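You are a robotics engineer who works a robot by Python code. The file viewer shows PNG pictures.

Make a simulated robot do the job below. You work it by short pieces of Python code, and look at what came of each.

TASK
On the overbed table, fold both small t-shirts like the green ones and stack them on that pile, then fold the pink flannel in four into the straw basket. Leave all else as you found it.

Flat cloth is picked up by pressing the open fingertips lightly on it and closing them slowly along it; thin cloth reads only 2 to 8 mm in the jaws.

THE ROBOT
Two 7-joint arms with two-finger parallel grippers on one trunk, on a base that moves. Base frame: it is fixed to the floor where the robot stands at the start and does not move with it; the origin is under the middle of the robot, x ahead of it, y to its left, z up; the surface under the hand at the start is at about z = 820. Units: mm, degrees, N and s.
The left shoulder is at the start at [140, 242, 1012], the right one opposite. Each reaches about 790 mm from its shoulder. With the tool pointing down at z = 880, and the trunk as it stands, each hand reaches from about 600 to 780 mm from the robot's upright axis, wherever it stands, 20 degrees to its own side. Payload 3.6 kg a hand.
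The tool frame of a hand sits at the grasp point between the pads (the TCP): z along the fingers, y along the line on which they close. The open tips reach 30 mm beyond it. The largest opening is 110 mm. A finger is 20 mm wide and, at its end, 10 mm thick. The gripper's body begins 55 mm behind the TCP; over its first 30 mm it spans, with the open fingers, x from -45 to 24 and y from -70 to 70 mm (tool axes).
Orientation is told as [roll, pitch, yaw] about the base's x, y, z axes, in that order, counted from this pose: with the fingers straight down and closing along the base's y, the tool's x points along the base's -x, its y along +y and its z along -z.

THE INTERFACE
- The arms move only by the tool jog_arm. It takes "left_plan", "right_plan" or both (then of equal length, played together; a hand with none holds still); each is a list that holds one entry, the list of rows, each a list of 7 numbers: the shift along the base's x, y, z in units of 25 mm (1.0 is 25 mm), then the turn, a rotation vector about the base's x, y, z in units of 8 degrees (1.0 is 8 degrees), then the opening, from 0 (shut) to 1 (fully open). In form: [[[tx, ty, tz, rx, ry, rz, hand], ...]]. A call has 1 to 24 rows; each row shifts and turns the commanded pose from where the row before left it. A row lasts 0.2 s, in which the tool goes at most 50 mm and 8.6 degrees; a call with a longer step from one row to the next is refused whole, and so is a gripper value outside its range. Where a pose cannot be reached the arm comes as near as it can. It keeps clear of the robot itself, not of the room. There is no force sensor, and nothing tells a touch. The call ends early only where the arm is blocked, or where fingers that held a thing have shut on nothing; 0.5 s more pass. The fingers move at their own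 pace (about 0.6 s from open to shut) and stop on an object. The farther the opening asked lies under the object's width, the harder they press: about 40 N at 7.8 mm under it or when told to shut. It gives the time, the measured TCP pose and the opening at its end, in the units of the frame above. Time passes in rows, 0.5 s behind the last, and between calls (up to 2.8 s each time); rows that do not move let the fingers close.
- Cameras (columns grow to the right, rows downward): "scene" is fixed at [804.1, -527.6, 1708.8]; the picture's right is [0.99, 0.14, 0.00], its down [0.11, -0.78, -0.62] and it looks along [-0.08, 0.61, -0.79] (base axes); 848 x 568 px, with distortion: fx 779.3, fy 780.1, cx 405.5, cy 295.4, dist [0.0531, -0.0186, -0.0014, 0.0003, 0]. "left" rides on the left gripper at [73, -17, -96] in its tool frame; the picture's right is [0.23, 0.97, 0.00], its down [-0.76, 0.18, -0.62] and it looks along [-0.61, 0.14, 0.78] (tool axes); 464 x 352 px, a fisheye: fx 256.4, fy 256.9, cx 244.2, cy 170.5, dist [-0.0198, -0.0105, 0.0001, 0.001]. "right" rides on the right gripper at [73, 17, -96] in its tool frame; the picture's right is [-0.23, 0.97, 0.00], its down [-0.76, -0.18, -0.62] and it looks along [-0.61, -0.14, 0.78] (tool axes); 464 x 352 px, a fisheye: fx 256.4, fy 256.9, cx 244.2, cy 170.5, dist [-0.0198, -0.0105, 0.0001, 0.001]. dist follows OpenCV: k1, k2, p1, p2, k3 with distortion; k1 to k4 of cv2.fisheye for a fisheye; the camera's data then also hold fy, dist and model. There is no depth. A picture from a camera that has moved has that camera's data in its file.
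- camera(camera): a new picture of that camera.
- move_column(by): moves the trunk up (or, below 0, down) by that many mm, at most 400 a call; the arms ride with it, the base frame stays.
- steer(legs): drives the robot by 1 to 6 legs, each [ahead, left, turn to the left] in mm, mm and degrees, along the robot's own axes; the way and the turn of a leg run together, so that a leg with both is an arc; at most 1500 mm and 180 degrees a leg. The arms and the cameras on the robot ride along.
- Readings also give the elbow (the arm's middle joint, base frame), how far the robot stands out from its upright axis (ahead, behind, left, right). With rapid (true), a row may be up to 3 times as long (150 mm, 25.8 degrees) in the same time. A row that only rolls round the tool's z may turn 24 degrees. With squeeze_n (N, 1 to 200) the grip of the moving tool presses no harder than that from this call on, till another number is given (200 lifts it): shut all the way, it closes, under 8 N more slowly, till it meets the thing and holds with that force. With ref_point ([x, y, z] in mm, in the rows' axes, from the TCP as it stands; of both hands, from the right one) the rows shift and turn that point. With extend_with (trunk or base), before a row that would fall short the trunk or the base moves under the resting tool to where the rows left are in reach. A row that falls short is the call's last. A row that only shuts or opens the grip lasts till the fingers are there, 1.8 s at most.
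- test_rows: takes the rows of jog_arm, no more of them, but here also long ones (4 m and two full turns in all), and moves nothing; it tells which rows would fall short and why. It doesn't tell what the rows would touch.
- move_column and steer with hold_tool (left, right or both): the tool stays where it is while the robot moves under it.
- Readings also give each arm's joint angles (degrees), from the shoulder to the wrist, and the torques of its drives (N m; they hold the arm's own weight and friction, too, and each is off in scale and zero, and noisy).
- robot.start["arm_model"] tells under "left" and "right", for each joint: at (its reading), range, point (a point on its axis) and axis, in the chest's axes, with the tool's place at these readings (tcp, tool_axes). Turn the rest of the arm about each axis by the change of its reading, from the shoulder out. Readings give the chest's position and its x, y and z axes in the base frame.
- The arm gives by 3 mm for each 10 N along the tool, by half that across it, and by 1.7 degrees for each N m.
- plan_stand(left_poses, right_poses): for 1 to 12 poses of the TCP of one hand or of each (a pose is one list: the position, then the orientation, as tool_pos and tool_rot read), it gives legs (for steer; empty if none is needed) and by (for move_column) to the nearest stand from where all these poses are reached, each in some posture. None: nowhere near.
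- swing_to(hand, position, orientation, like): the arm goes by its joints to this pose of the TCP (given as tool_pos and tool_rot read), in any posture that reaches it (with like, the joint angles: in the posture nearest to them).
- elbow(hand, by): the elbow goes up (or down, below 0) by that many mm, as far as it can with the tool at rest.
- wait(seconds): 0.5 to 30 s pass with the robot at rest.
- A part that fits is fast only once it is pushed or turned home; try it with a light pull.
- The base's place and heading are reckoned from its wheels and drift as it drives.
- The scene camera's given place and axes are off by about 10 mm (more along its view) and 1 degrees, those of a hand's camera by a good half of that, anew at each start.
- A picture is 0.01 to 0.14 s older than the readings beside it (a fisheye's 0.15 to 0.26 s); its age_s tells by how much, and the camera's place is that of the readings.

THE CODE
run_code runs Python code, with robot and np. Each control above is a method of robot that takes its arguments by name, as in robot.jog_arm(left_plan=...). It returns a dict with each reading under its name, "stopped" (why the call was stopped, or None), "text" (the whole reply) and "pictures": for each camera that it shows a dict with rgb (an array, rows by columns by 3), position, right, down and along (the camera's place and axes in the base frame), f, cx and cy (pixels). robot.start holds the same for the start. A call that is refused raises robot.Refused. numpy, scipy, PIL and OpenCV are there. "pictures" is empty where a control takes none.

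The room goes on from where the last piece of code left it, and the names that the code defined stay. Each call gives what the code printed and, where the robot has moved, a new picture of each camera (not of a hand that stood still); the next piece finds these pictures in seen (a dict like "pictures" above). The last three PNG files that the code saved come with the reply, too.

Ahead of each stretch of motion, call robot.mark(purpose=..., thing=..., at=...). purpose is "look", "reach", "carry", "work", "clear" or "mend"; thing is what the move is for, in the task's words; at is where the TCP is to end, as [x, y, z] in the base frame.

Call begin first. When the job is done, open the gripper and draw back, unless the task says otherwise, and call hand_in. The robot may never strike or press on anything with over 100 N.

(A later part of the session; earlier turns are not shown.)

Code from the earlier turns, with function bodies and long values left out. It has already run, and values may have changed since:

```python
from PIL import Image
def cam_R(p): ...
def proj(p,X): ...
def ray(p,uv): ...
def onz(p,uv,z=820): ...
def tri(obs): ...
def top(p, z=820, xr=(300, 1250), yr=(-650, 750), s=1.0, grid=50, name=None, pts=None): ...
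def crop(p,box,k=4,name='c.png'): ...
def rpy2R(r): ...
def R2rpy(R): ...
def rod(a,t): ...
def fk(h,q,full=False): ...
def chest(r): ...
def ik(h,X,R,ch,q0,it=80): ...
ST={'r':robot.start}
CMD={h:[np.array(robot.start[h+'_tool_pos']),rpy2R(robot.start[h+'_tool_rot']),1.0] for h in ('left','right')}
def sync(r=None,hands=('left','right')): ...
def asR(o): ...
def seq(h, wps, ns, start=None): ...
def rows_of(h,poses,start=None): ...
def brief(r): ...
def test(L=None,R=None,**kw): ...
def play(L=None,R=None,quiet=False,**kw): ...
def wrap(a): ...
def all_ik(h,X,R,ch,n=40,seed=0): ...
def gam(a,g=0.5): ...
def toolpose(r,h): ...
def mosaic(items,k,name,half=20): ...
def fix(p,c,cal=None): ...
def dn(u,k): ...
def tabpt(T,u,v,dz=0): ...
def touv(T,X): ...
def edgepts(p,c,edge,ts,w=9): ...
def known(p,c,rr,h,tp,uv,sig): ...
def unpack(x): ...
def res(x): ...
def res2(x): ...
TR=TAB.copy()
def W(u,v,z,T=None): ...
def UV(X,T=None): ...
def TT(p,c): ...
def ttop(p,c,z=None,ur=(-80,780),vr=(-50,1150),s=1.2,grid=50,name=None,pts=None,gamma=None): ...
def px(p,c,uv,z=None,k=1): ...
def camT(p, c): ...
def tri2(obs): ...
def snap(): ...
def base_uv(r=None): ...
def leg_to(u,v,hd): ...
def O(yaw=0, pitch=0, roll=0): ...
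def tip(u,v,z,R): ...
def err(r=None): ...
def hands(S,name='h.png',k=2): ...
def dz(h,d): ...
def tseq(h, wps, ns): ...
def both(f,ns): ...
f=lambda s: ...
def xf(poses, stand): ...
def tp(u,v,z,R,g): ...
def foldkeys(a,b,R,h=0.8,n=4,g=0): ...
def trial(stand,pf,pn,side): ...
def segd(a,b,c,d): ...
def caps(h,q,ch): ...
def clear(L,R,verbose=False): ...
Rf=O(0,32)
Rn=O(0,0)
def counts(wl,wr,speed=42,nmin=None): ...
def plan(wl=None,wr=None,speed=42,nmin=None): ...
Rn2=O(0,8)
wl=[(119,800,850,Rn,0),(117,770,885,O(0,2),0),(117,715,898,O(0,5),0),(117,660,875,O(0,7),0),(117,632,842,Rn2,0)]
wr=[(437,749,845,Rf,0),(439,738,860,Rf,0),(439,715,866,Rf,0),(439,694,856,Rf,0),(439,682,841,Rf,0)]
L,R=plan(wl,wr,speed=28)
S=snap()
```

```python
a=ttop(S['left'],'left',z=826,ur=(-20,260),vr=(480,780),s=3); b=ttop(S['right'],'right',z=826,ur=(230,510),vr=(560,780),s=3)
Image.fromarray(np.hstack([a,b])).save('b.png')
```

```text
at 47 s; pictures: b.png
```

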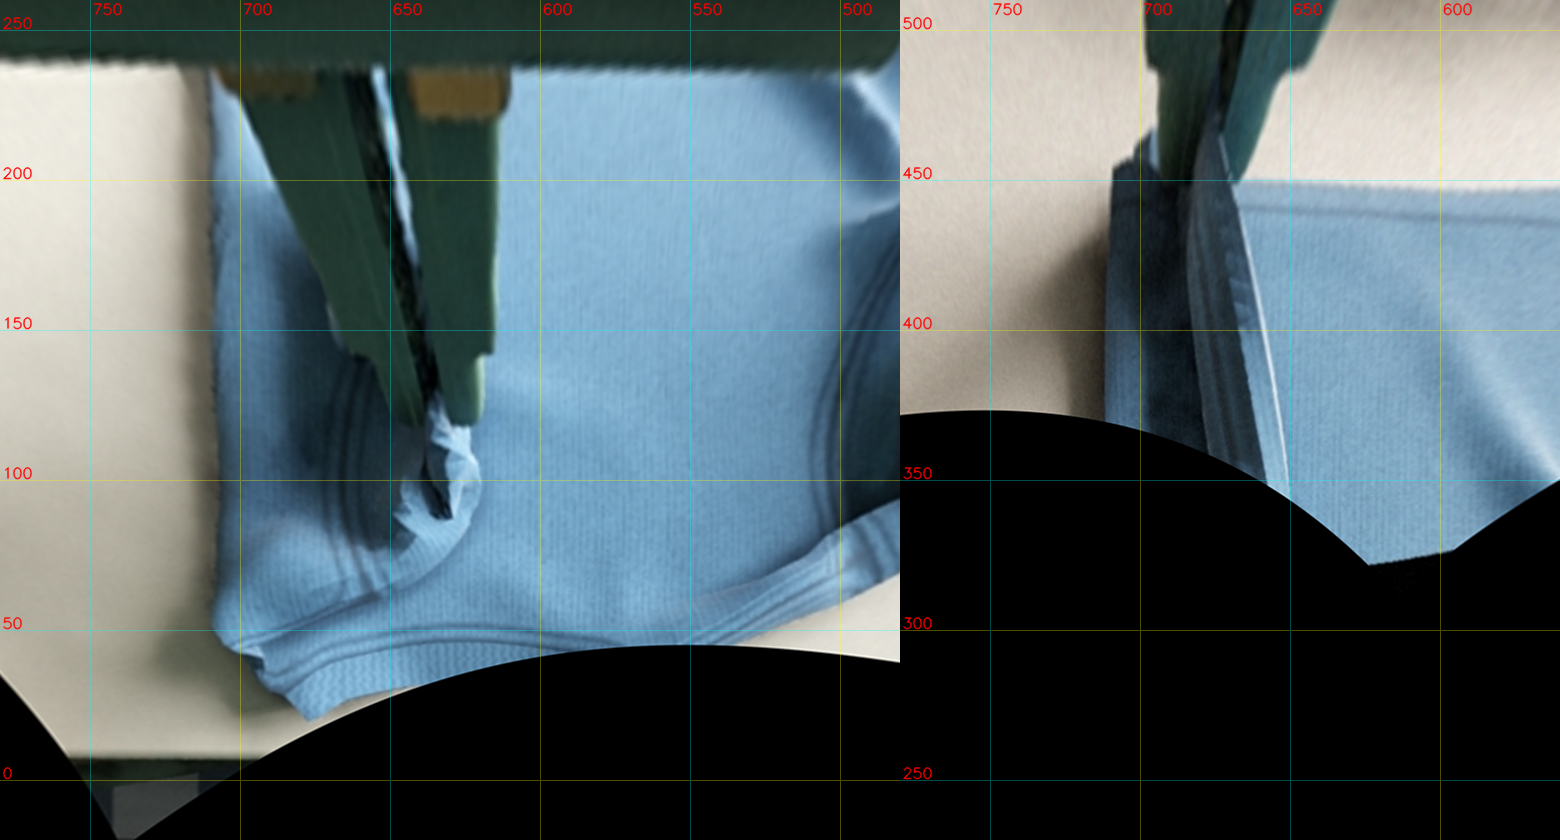

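```python
wl=[(119,630,833,Rn2,0),(119,607,833,Rn2,45),(119,580,836,Rn2,50),(115,575,900,O(0,6),55)]
wr=[(438,680,836,Rf,0),(438,657,836,Rf,45),(438,638,840,Rf,50),(425,620,900,O(0,28),55)]
L,R=plan(wl,wr,speed=[28,28,20,35],nmin=[1,3,1,1]); print(len(L),test(L,R),clear(L,R))
robot.mark(purpose='clear',thing='blue t-shirt',at=L[-1][0].tolist())
r=play(L,R); S=snap(); hands(S,'a.png'); ttop(S['scene'],'scene',ur=(-50,550),vr=(300,950),s=1.8,name='c.png');
```

```text
8 every row is in reach [65, 65, 66, 66, 64, 62, 61, 60]
t 49.6 stopped None base [144.1, 324.5, -10.3] trunk [-132.0, 632.0]
  left [515.7, 193.7, 929.5] [-0.1, -5.9, -10.0] w 55.0 q [144.1, 0.5, -98.0, 109.5, 141.1, -88.3, 129.4] elb [577.0, 467.0, 1185.0]
  right [818.4, 186.7, 926.6] [-0.1, -27.9, -9.6] w 55.9 q [124.3, 9.2, -97.4, 73.7, 107.3, -92.2, 93.5] elb [534.9, -12.0, 1086.9]
at 50 s; pictures: scene, right, left, a.png, c.png
```

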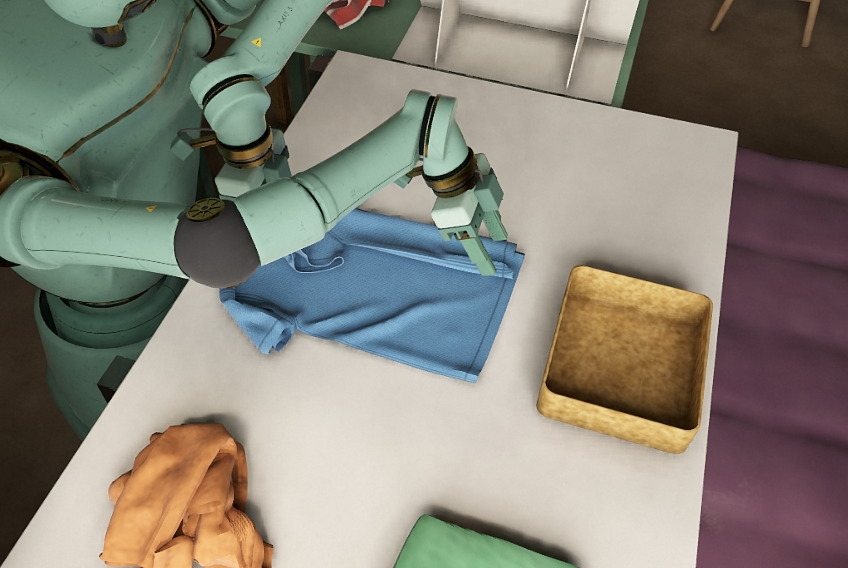

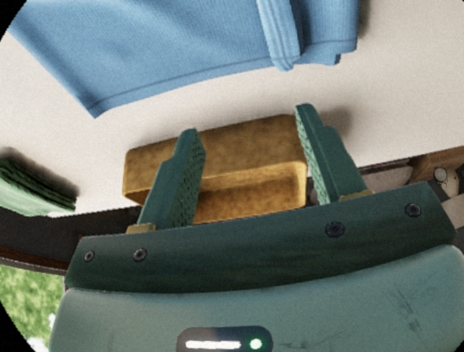

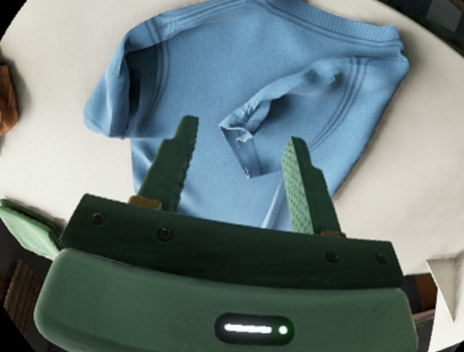

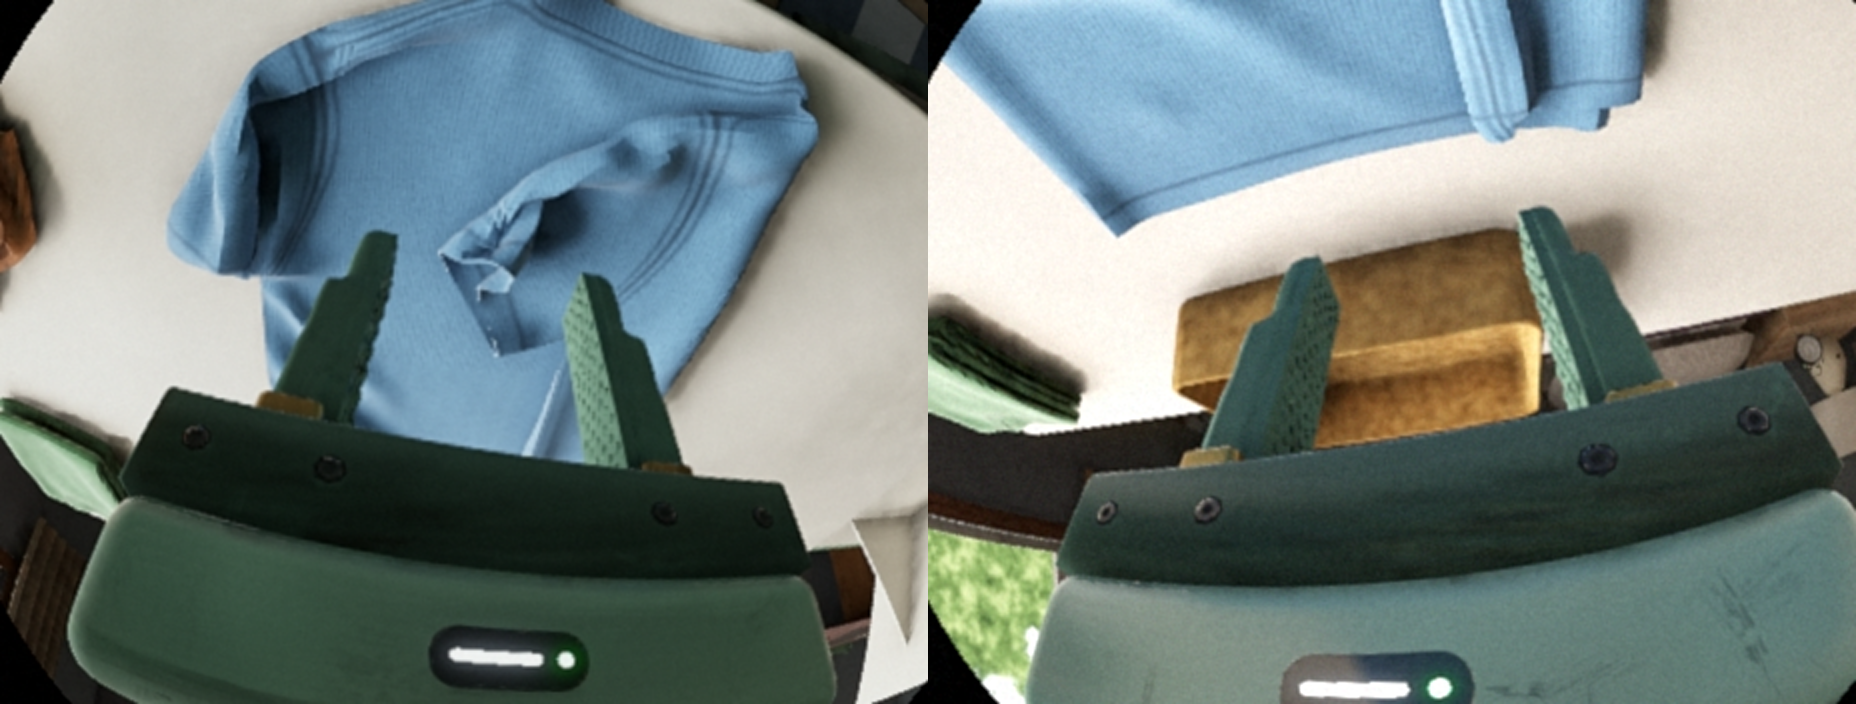

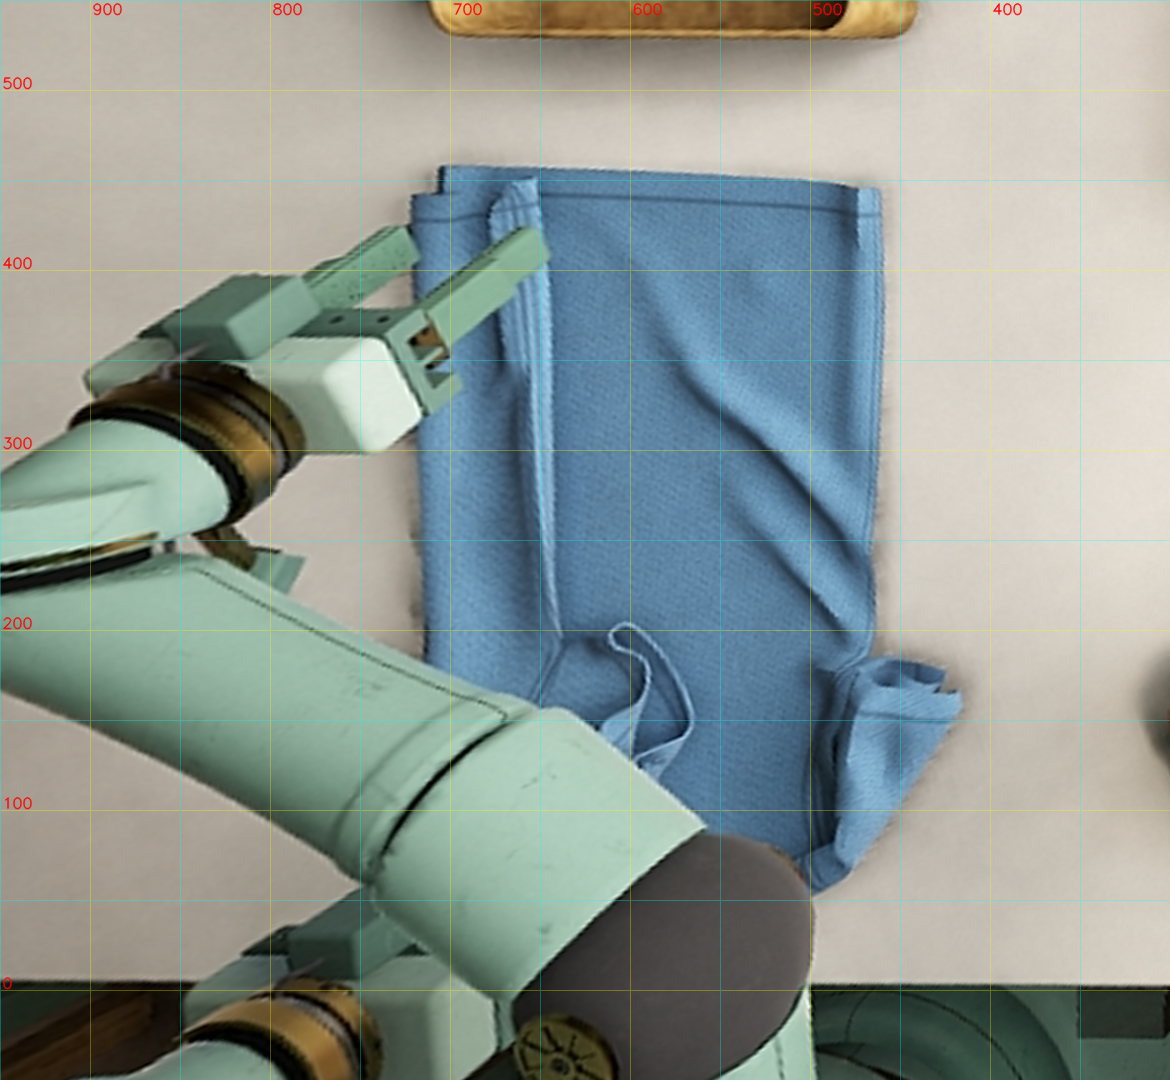

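```python
crop(S['left'],(190,40,380,200),7,'a.png'); crop(S['scene'],(260,210,400,300),9,'b.png')
ttop(S['left'],'left',z=830,ur=(-20,260),vr=(400,740),s=3.5,name='c.png');
```

```text
at 50 s; pictures: a.png, b.png, c.png
```

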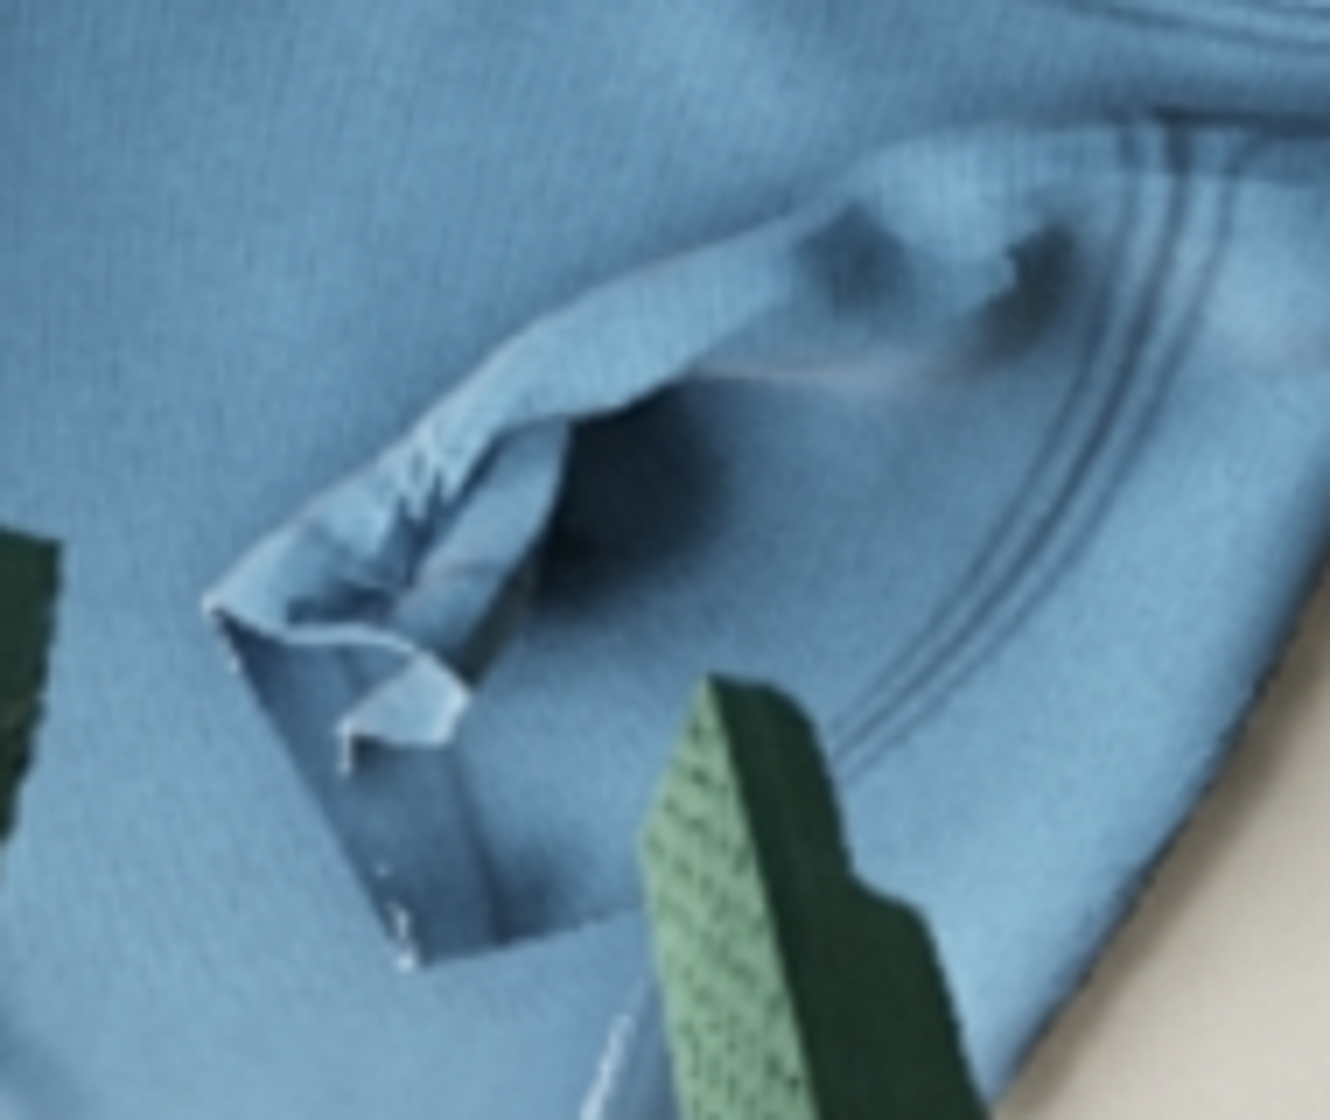

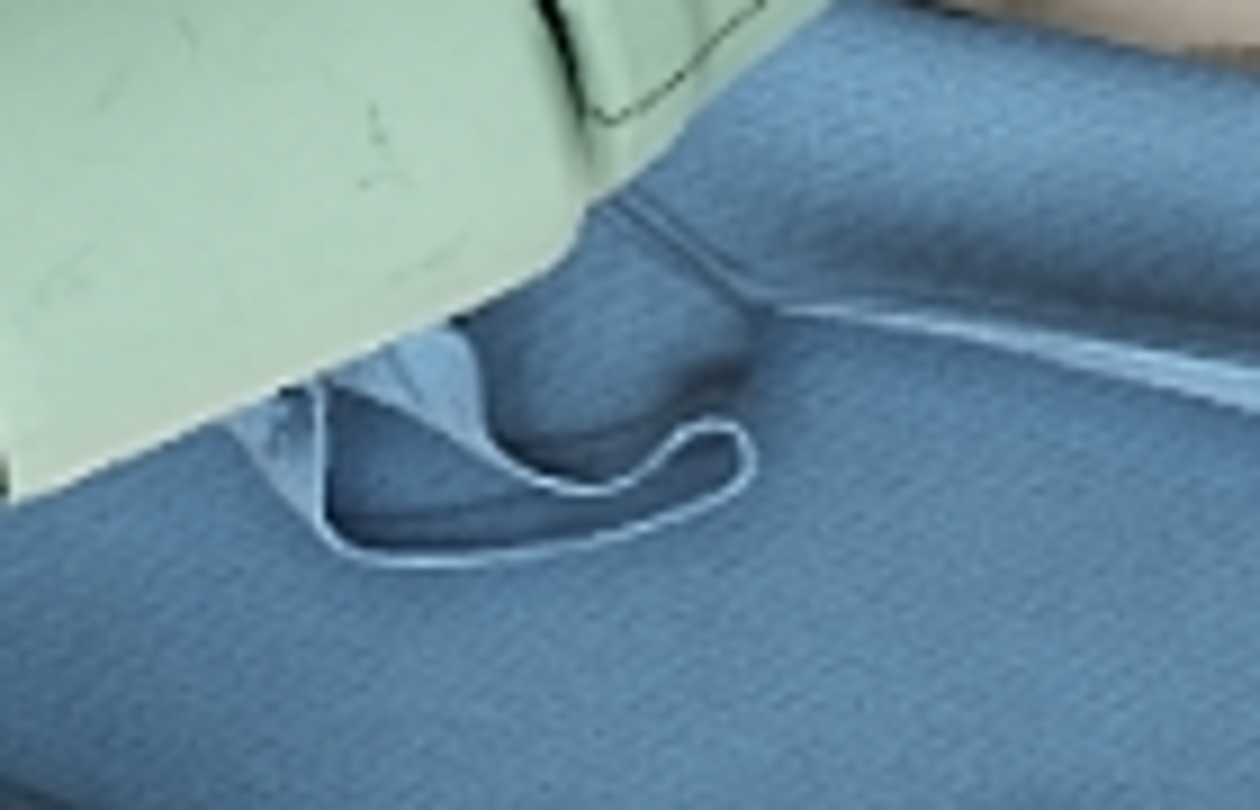

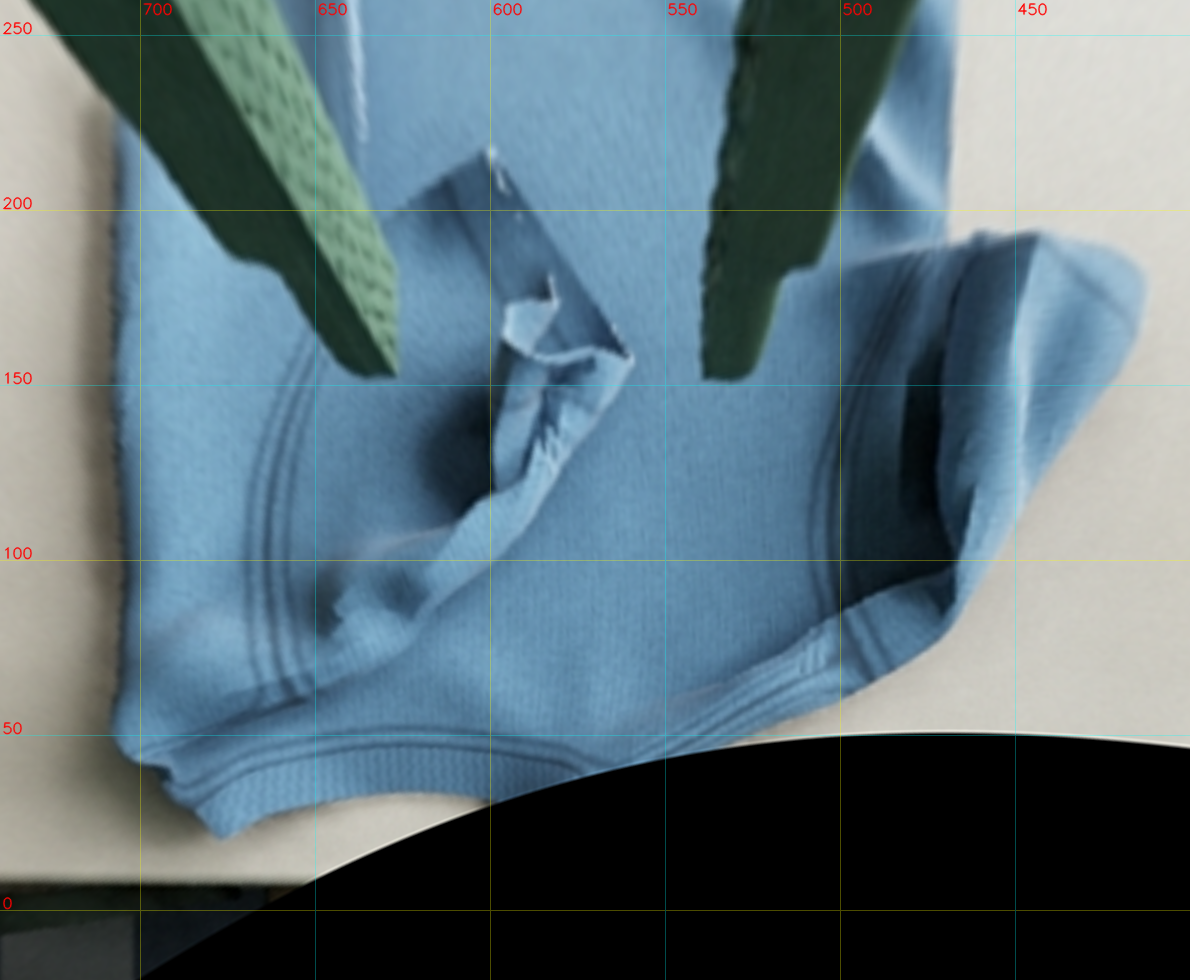

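```python
Rf=O(0,28); Rn=O(0,0)
# dry run for the stand 70 mm to the right
b=base_uv(); st=(b[0],b[1]-70,b[2])
keep={h:list(CMD[h]) for h in CMD}
for h in CMD: CMD[h][0]=CMD[h][0]+W(0,-70,0)-W(0,0,0)
wl=[(250,600,920,O(0,14),50),(420,475,880,Rf,50),(430,467,850,Rf,50),(430,467,823,Rf,50),(430,491,823,Rf,0),(440,488,848,Rf,0),(442,533,868,Rf,0),(442,574,841,Rf,0)]
wr=[(270,400,920,O(0,14),45),(150,420,885,Rn,45),(148,423,858,Rn,45),(148,423,818,Rn,45),(148,445,819,Rn,0),(128,398,850,Rn,0),(124,535,935,O(0,5),0),(124,671,850,O(0,10),0)]
L,R=plan(wl,wr,nmin=1); L=xf(L,st); R=xf(R,st)
for h in CMD: CMD[h]=keep[h]
print(len(L)); i=[0,2,4,5,7,9,10,11,12,13,14,16,18,20,len(L)-1]; L=[L[k] for k in i if k<len(L)]; R=[R[k] for k in i if k<len(R)]
print(test(L,R),clear(L,R))
```

```text
25
every row is in reach [58, 0, 5, 21, -1, 6, 37, 64, 64, 65, 68, 113, 84, 58, 32]
at 50 s; pictures: scene
```

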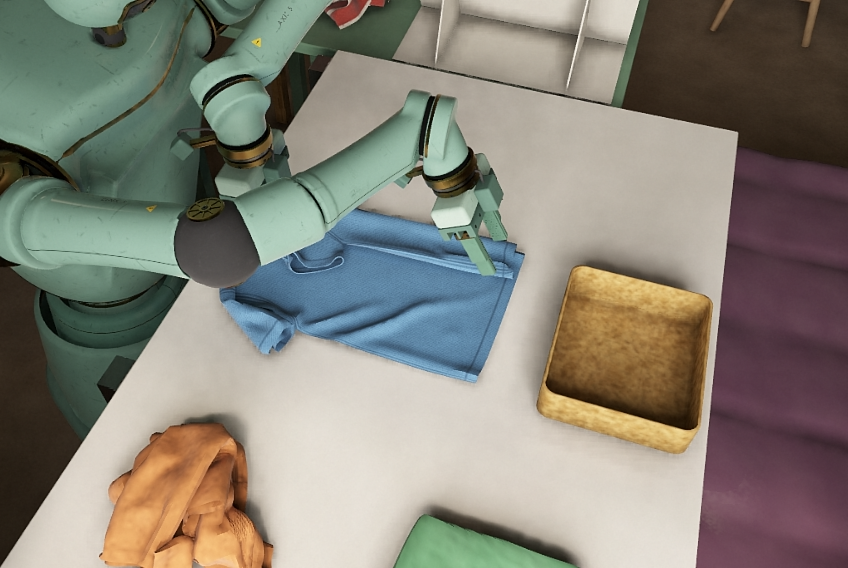

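```python
robot.mark(purpose='reach',thing='blue t-shirt',at=tip(148,423,820,Rn).tolist())
r=robot.steer(legs=[leg_to(b[0],b[1]-68,0)]); ST['r']=r; sync(); print(base_uv(),r['stopped'])
wl=[(200,610,915,O(0,10),50),(370,600,905,O(0,22),50),(425,478,875,Rf,50),(430,467,850,Rf,50)]
wr=[(340,400,910,O(0,20),45),(200,375,905,O(0,8),45),(150,415,880,Rn,45),(148,423,860,Rn,45)]
L,R=plan(wl,wr,speed=[44,44,44,28]); c=clear(L,R); t=test(L,R); print(len(L),t,c)
if min(c)>20 and 'every row' in t:
    r=play(L,R); S=snap(); hands(S,'a.png')
    a=ttop(S['left'],'left',z=823,ur=(280,520),vr=(380,600),s=3,pts=[(420,492),(420,442)]); b_=ttop(S['right'],'right',z=826,ur=(20,260),vr=(340,560),s=3,pts=[(148,446),(148,401)])
    Image.fromarray(np.hstack([a,b_])).save('b.png'); ttop(S['scene'],'scene',ur=(-50,550),vr=(300,950),s=1.8,name='c.png')
```

```text
[-272.19  573.41    0.12] None
14 every row is in reach [69, 66, 44, 51, 83, 46, 38, 63, 105, 80, 65, 66, 71, 62]
t 54.9 stopped None base [137.6, 257.2, -9.7] trunk [-131.0, 632.0]
  left [797.4, 36.4, 876.1] [0.2, -27.8, -9.7] w 49.0 q [118.6, -17.4, -102.2, 42.5, 107.2, -86.4, 88.1] elb [574.9, 307.1, 1049.9]
  right [525.7, 37.7, 890.9] [-0.1, 0.1, -9.7] w 44.9 q [135.6, 43.1, -103.9, 130.9, 136.8, -97.5, 114.1] elb [423.0, -230.0, 1113.0]
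at 55 s; pictures: scene, right, left, a.png, b.png, c.png
```

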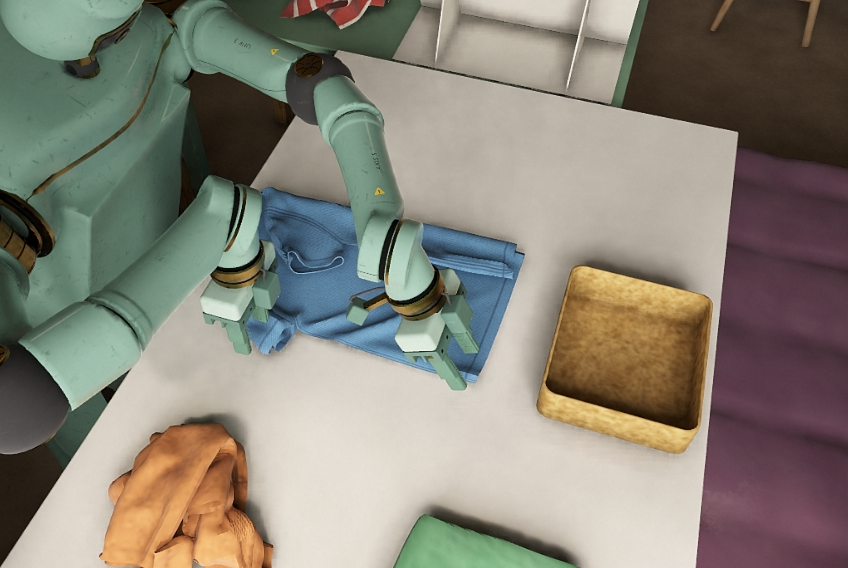

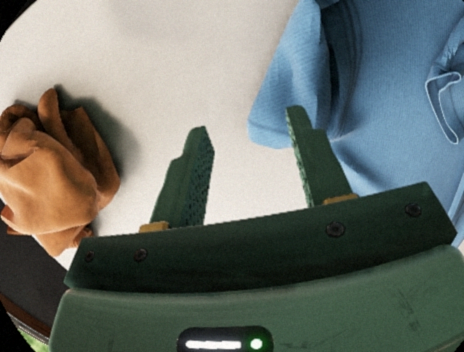

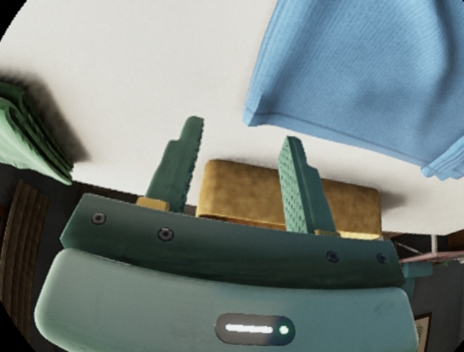

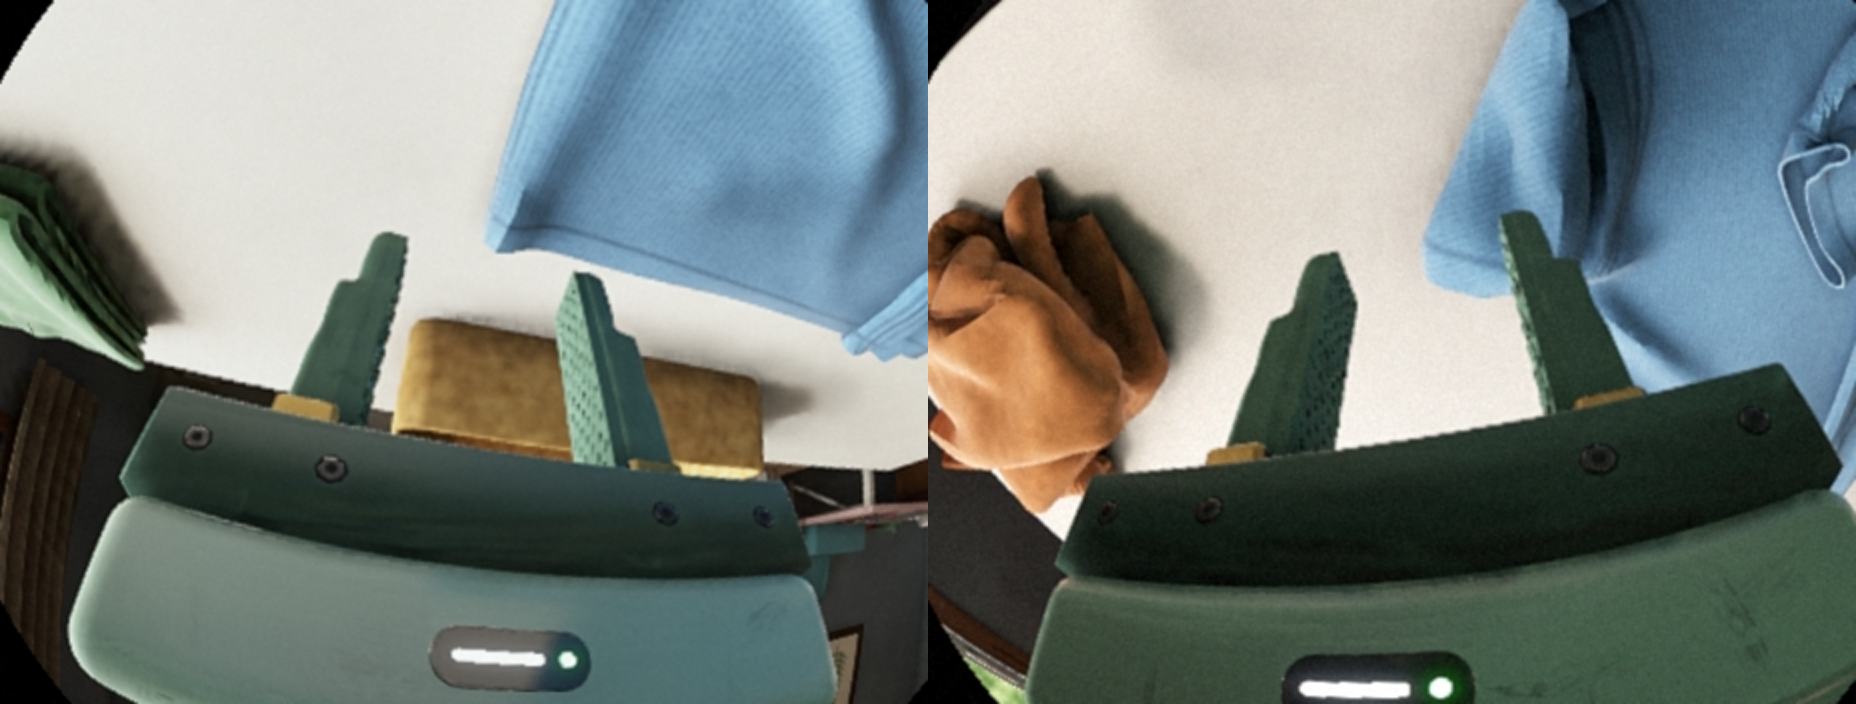

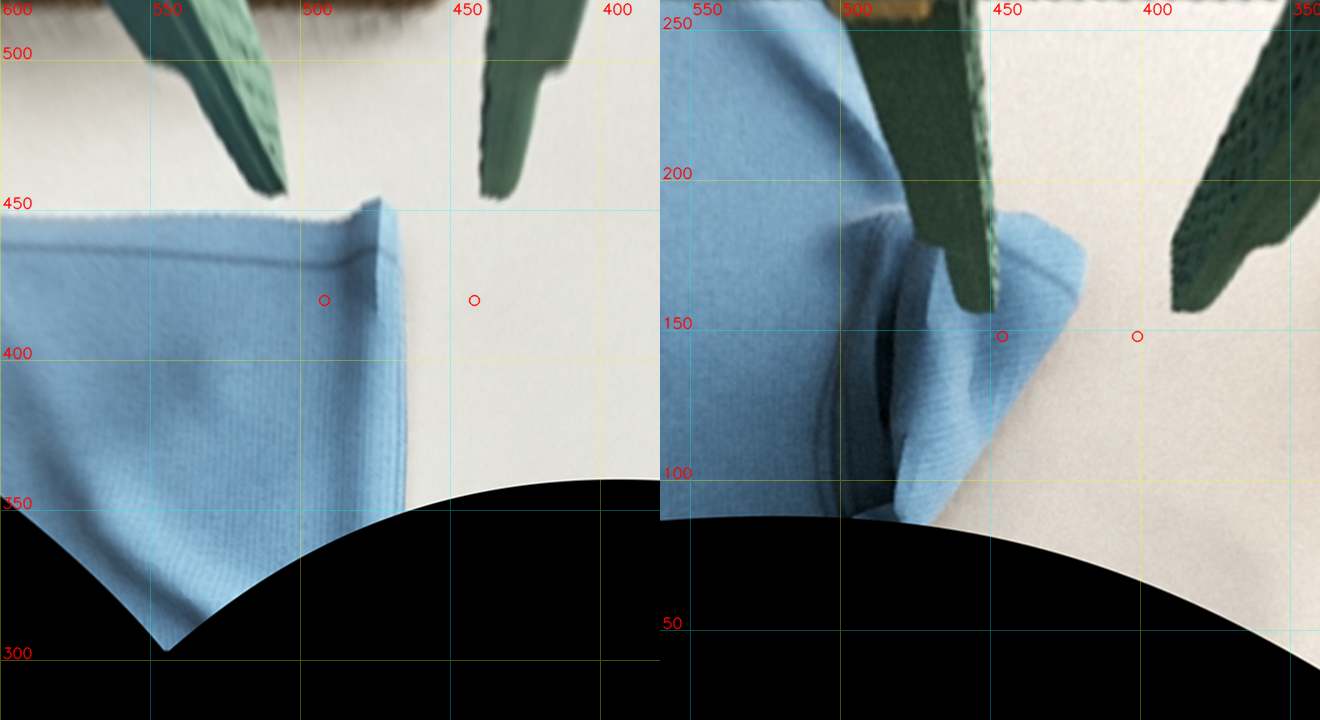

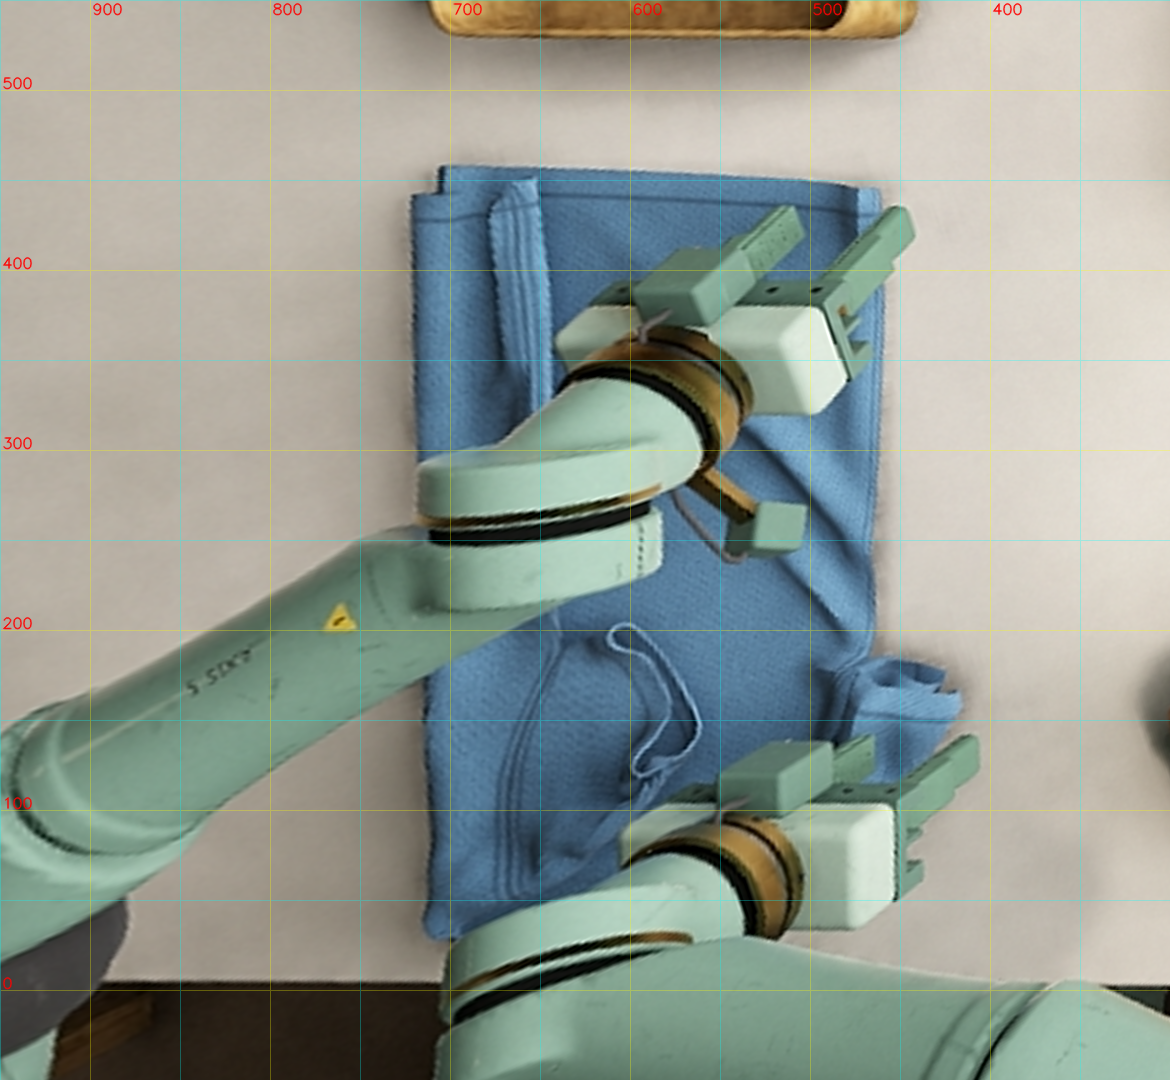

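```python
def drift(du,dv,dth=0):
    global TR
    TR=TR.copy(); TR[:2]=tabpt(TR,du,dv)[:2]; TR[2]+=dth
drift(3,4)
Rf=O(0,28); Rn=O(0,0)
robot.mark(purpose='reach',thing='blue t-shirt',at=tip(148,445,819,Rn).tolist())
L,R=plan([(428,466,834,Rf,50),(428,466,822,Rf,50),(428,489,822,Rf,0),(428,489,822,Rf,0)],[(150,422,831,Rn,45),(150,422,819,Rn,45),(150,443,819,Rn,0),(150,443,819,Rn,0)],speed=[30,13,30,30],nmin=[1,2,6,1])
r=play(L,R,quiet=True); err(); S=snap(); hands(S,'a.png')
```

```text
left cmd z 848.5 meas-cmd [-0.79 -0.13  2.41] tq [15.16, 2.31, 3.59, -1.43, -0.01, -0.37, -0.01] w 2.2
   right cmd z 849.0 meas-cmd [-0.2  -0.32  4.4 ] tq [8.16, -1.13, 4.2, -0.04, 0.17, 0.54, 0.0] w 3.1
at 57 s; pictures: scene, right, left, a.png
```

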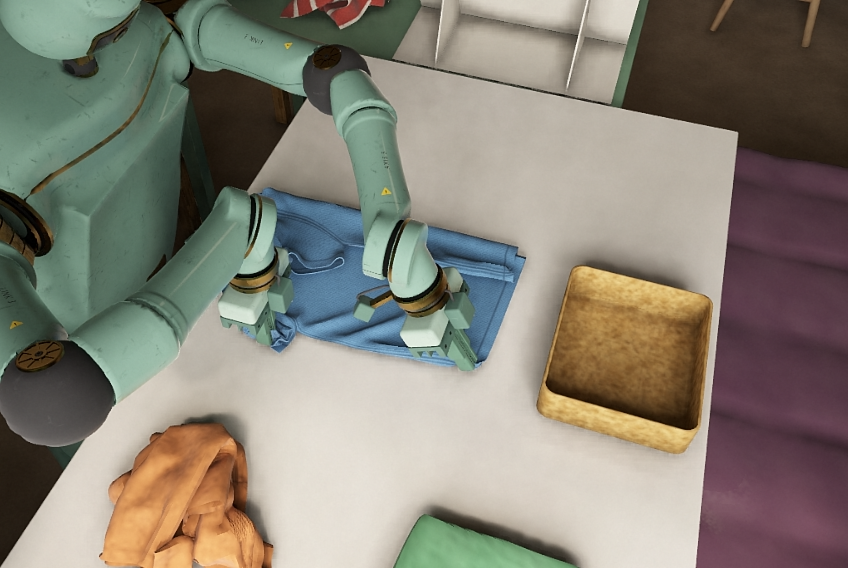

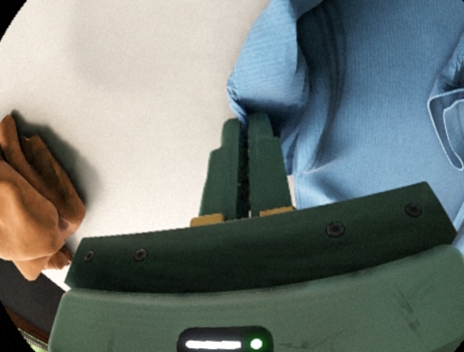

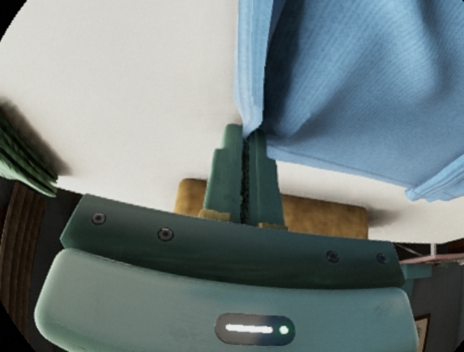

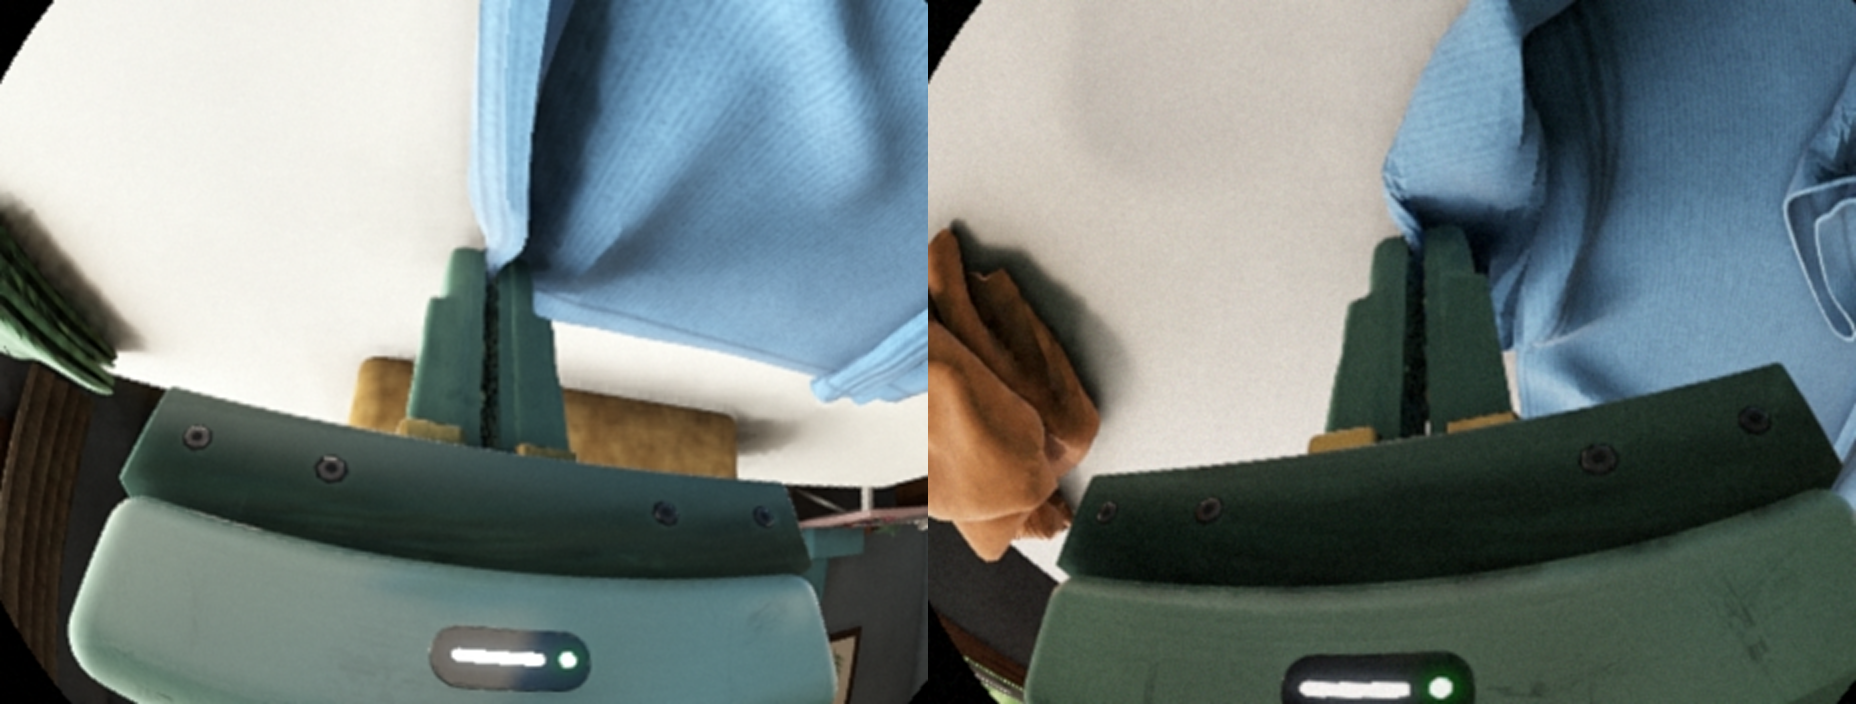

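```python
L,R=plan([(434,488,838,Rf,0),(438,492,850,Rf,0)],[(143,432,845,Rn,0),(130,418,872,Rn,0)],speed=22)
robot.mark(purpose='work',thing='blue t-shirt',at=tip(124,660,845,Rn).tolist())
r=play(L,R,quiet=True); err(); S=snap(); hands(S,'a.png'); crop(S['scene'],(190,230,400,400),6,'b.png')
```

```text
left cmd z 876.5 meas-cmd [ 0.24  0.21 -0.59] tq [19.22, 3.06, 4.7, -1.51, -0.46, -0.21, 0.05] w 2.2
   right cmd z 902.0 meas-cmd [-0.53  0.4   0.7 ] tq [10.29, -0.71, 6.18, -1.81, 0.33, -0.01, 0.03] w 3.1
at 58 s; pictures: scene, right, left, a.png, b.png
```

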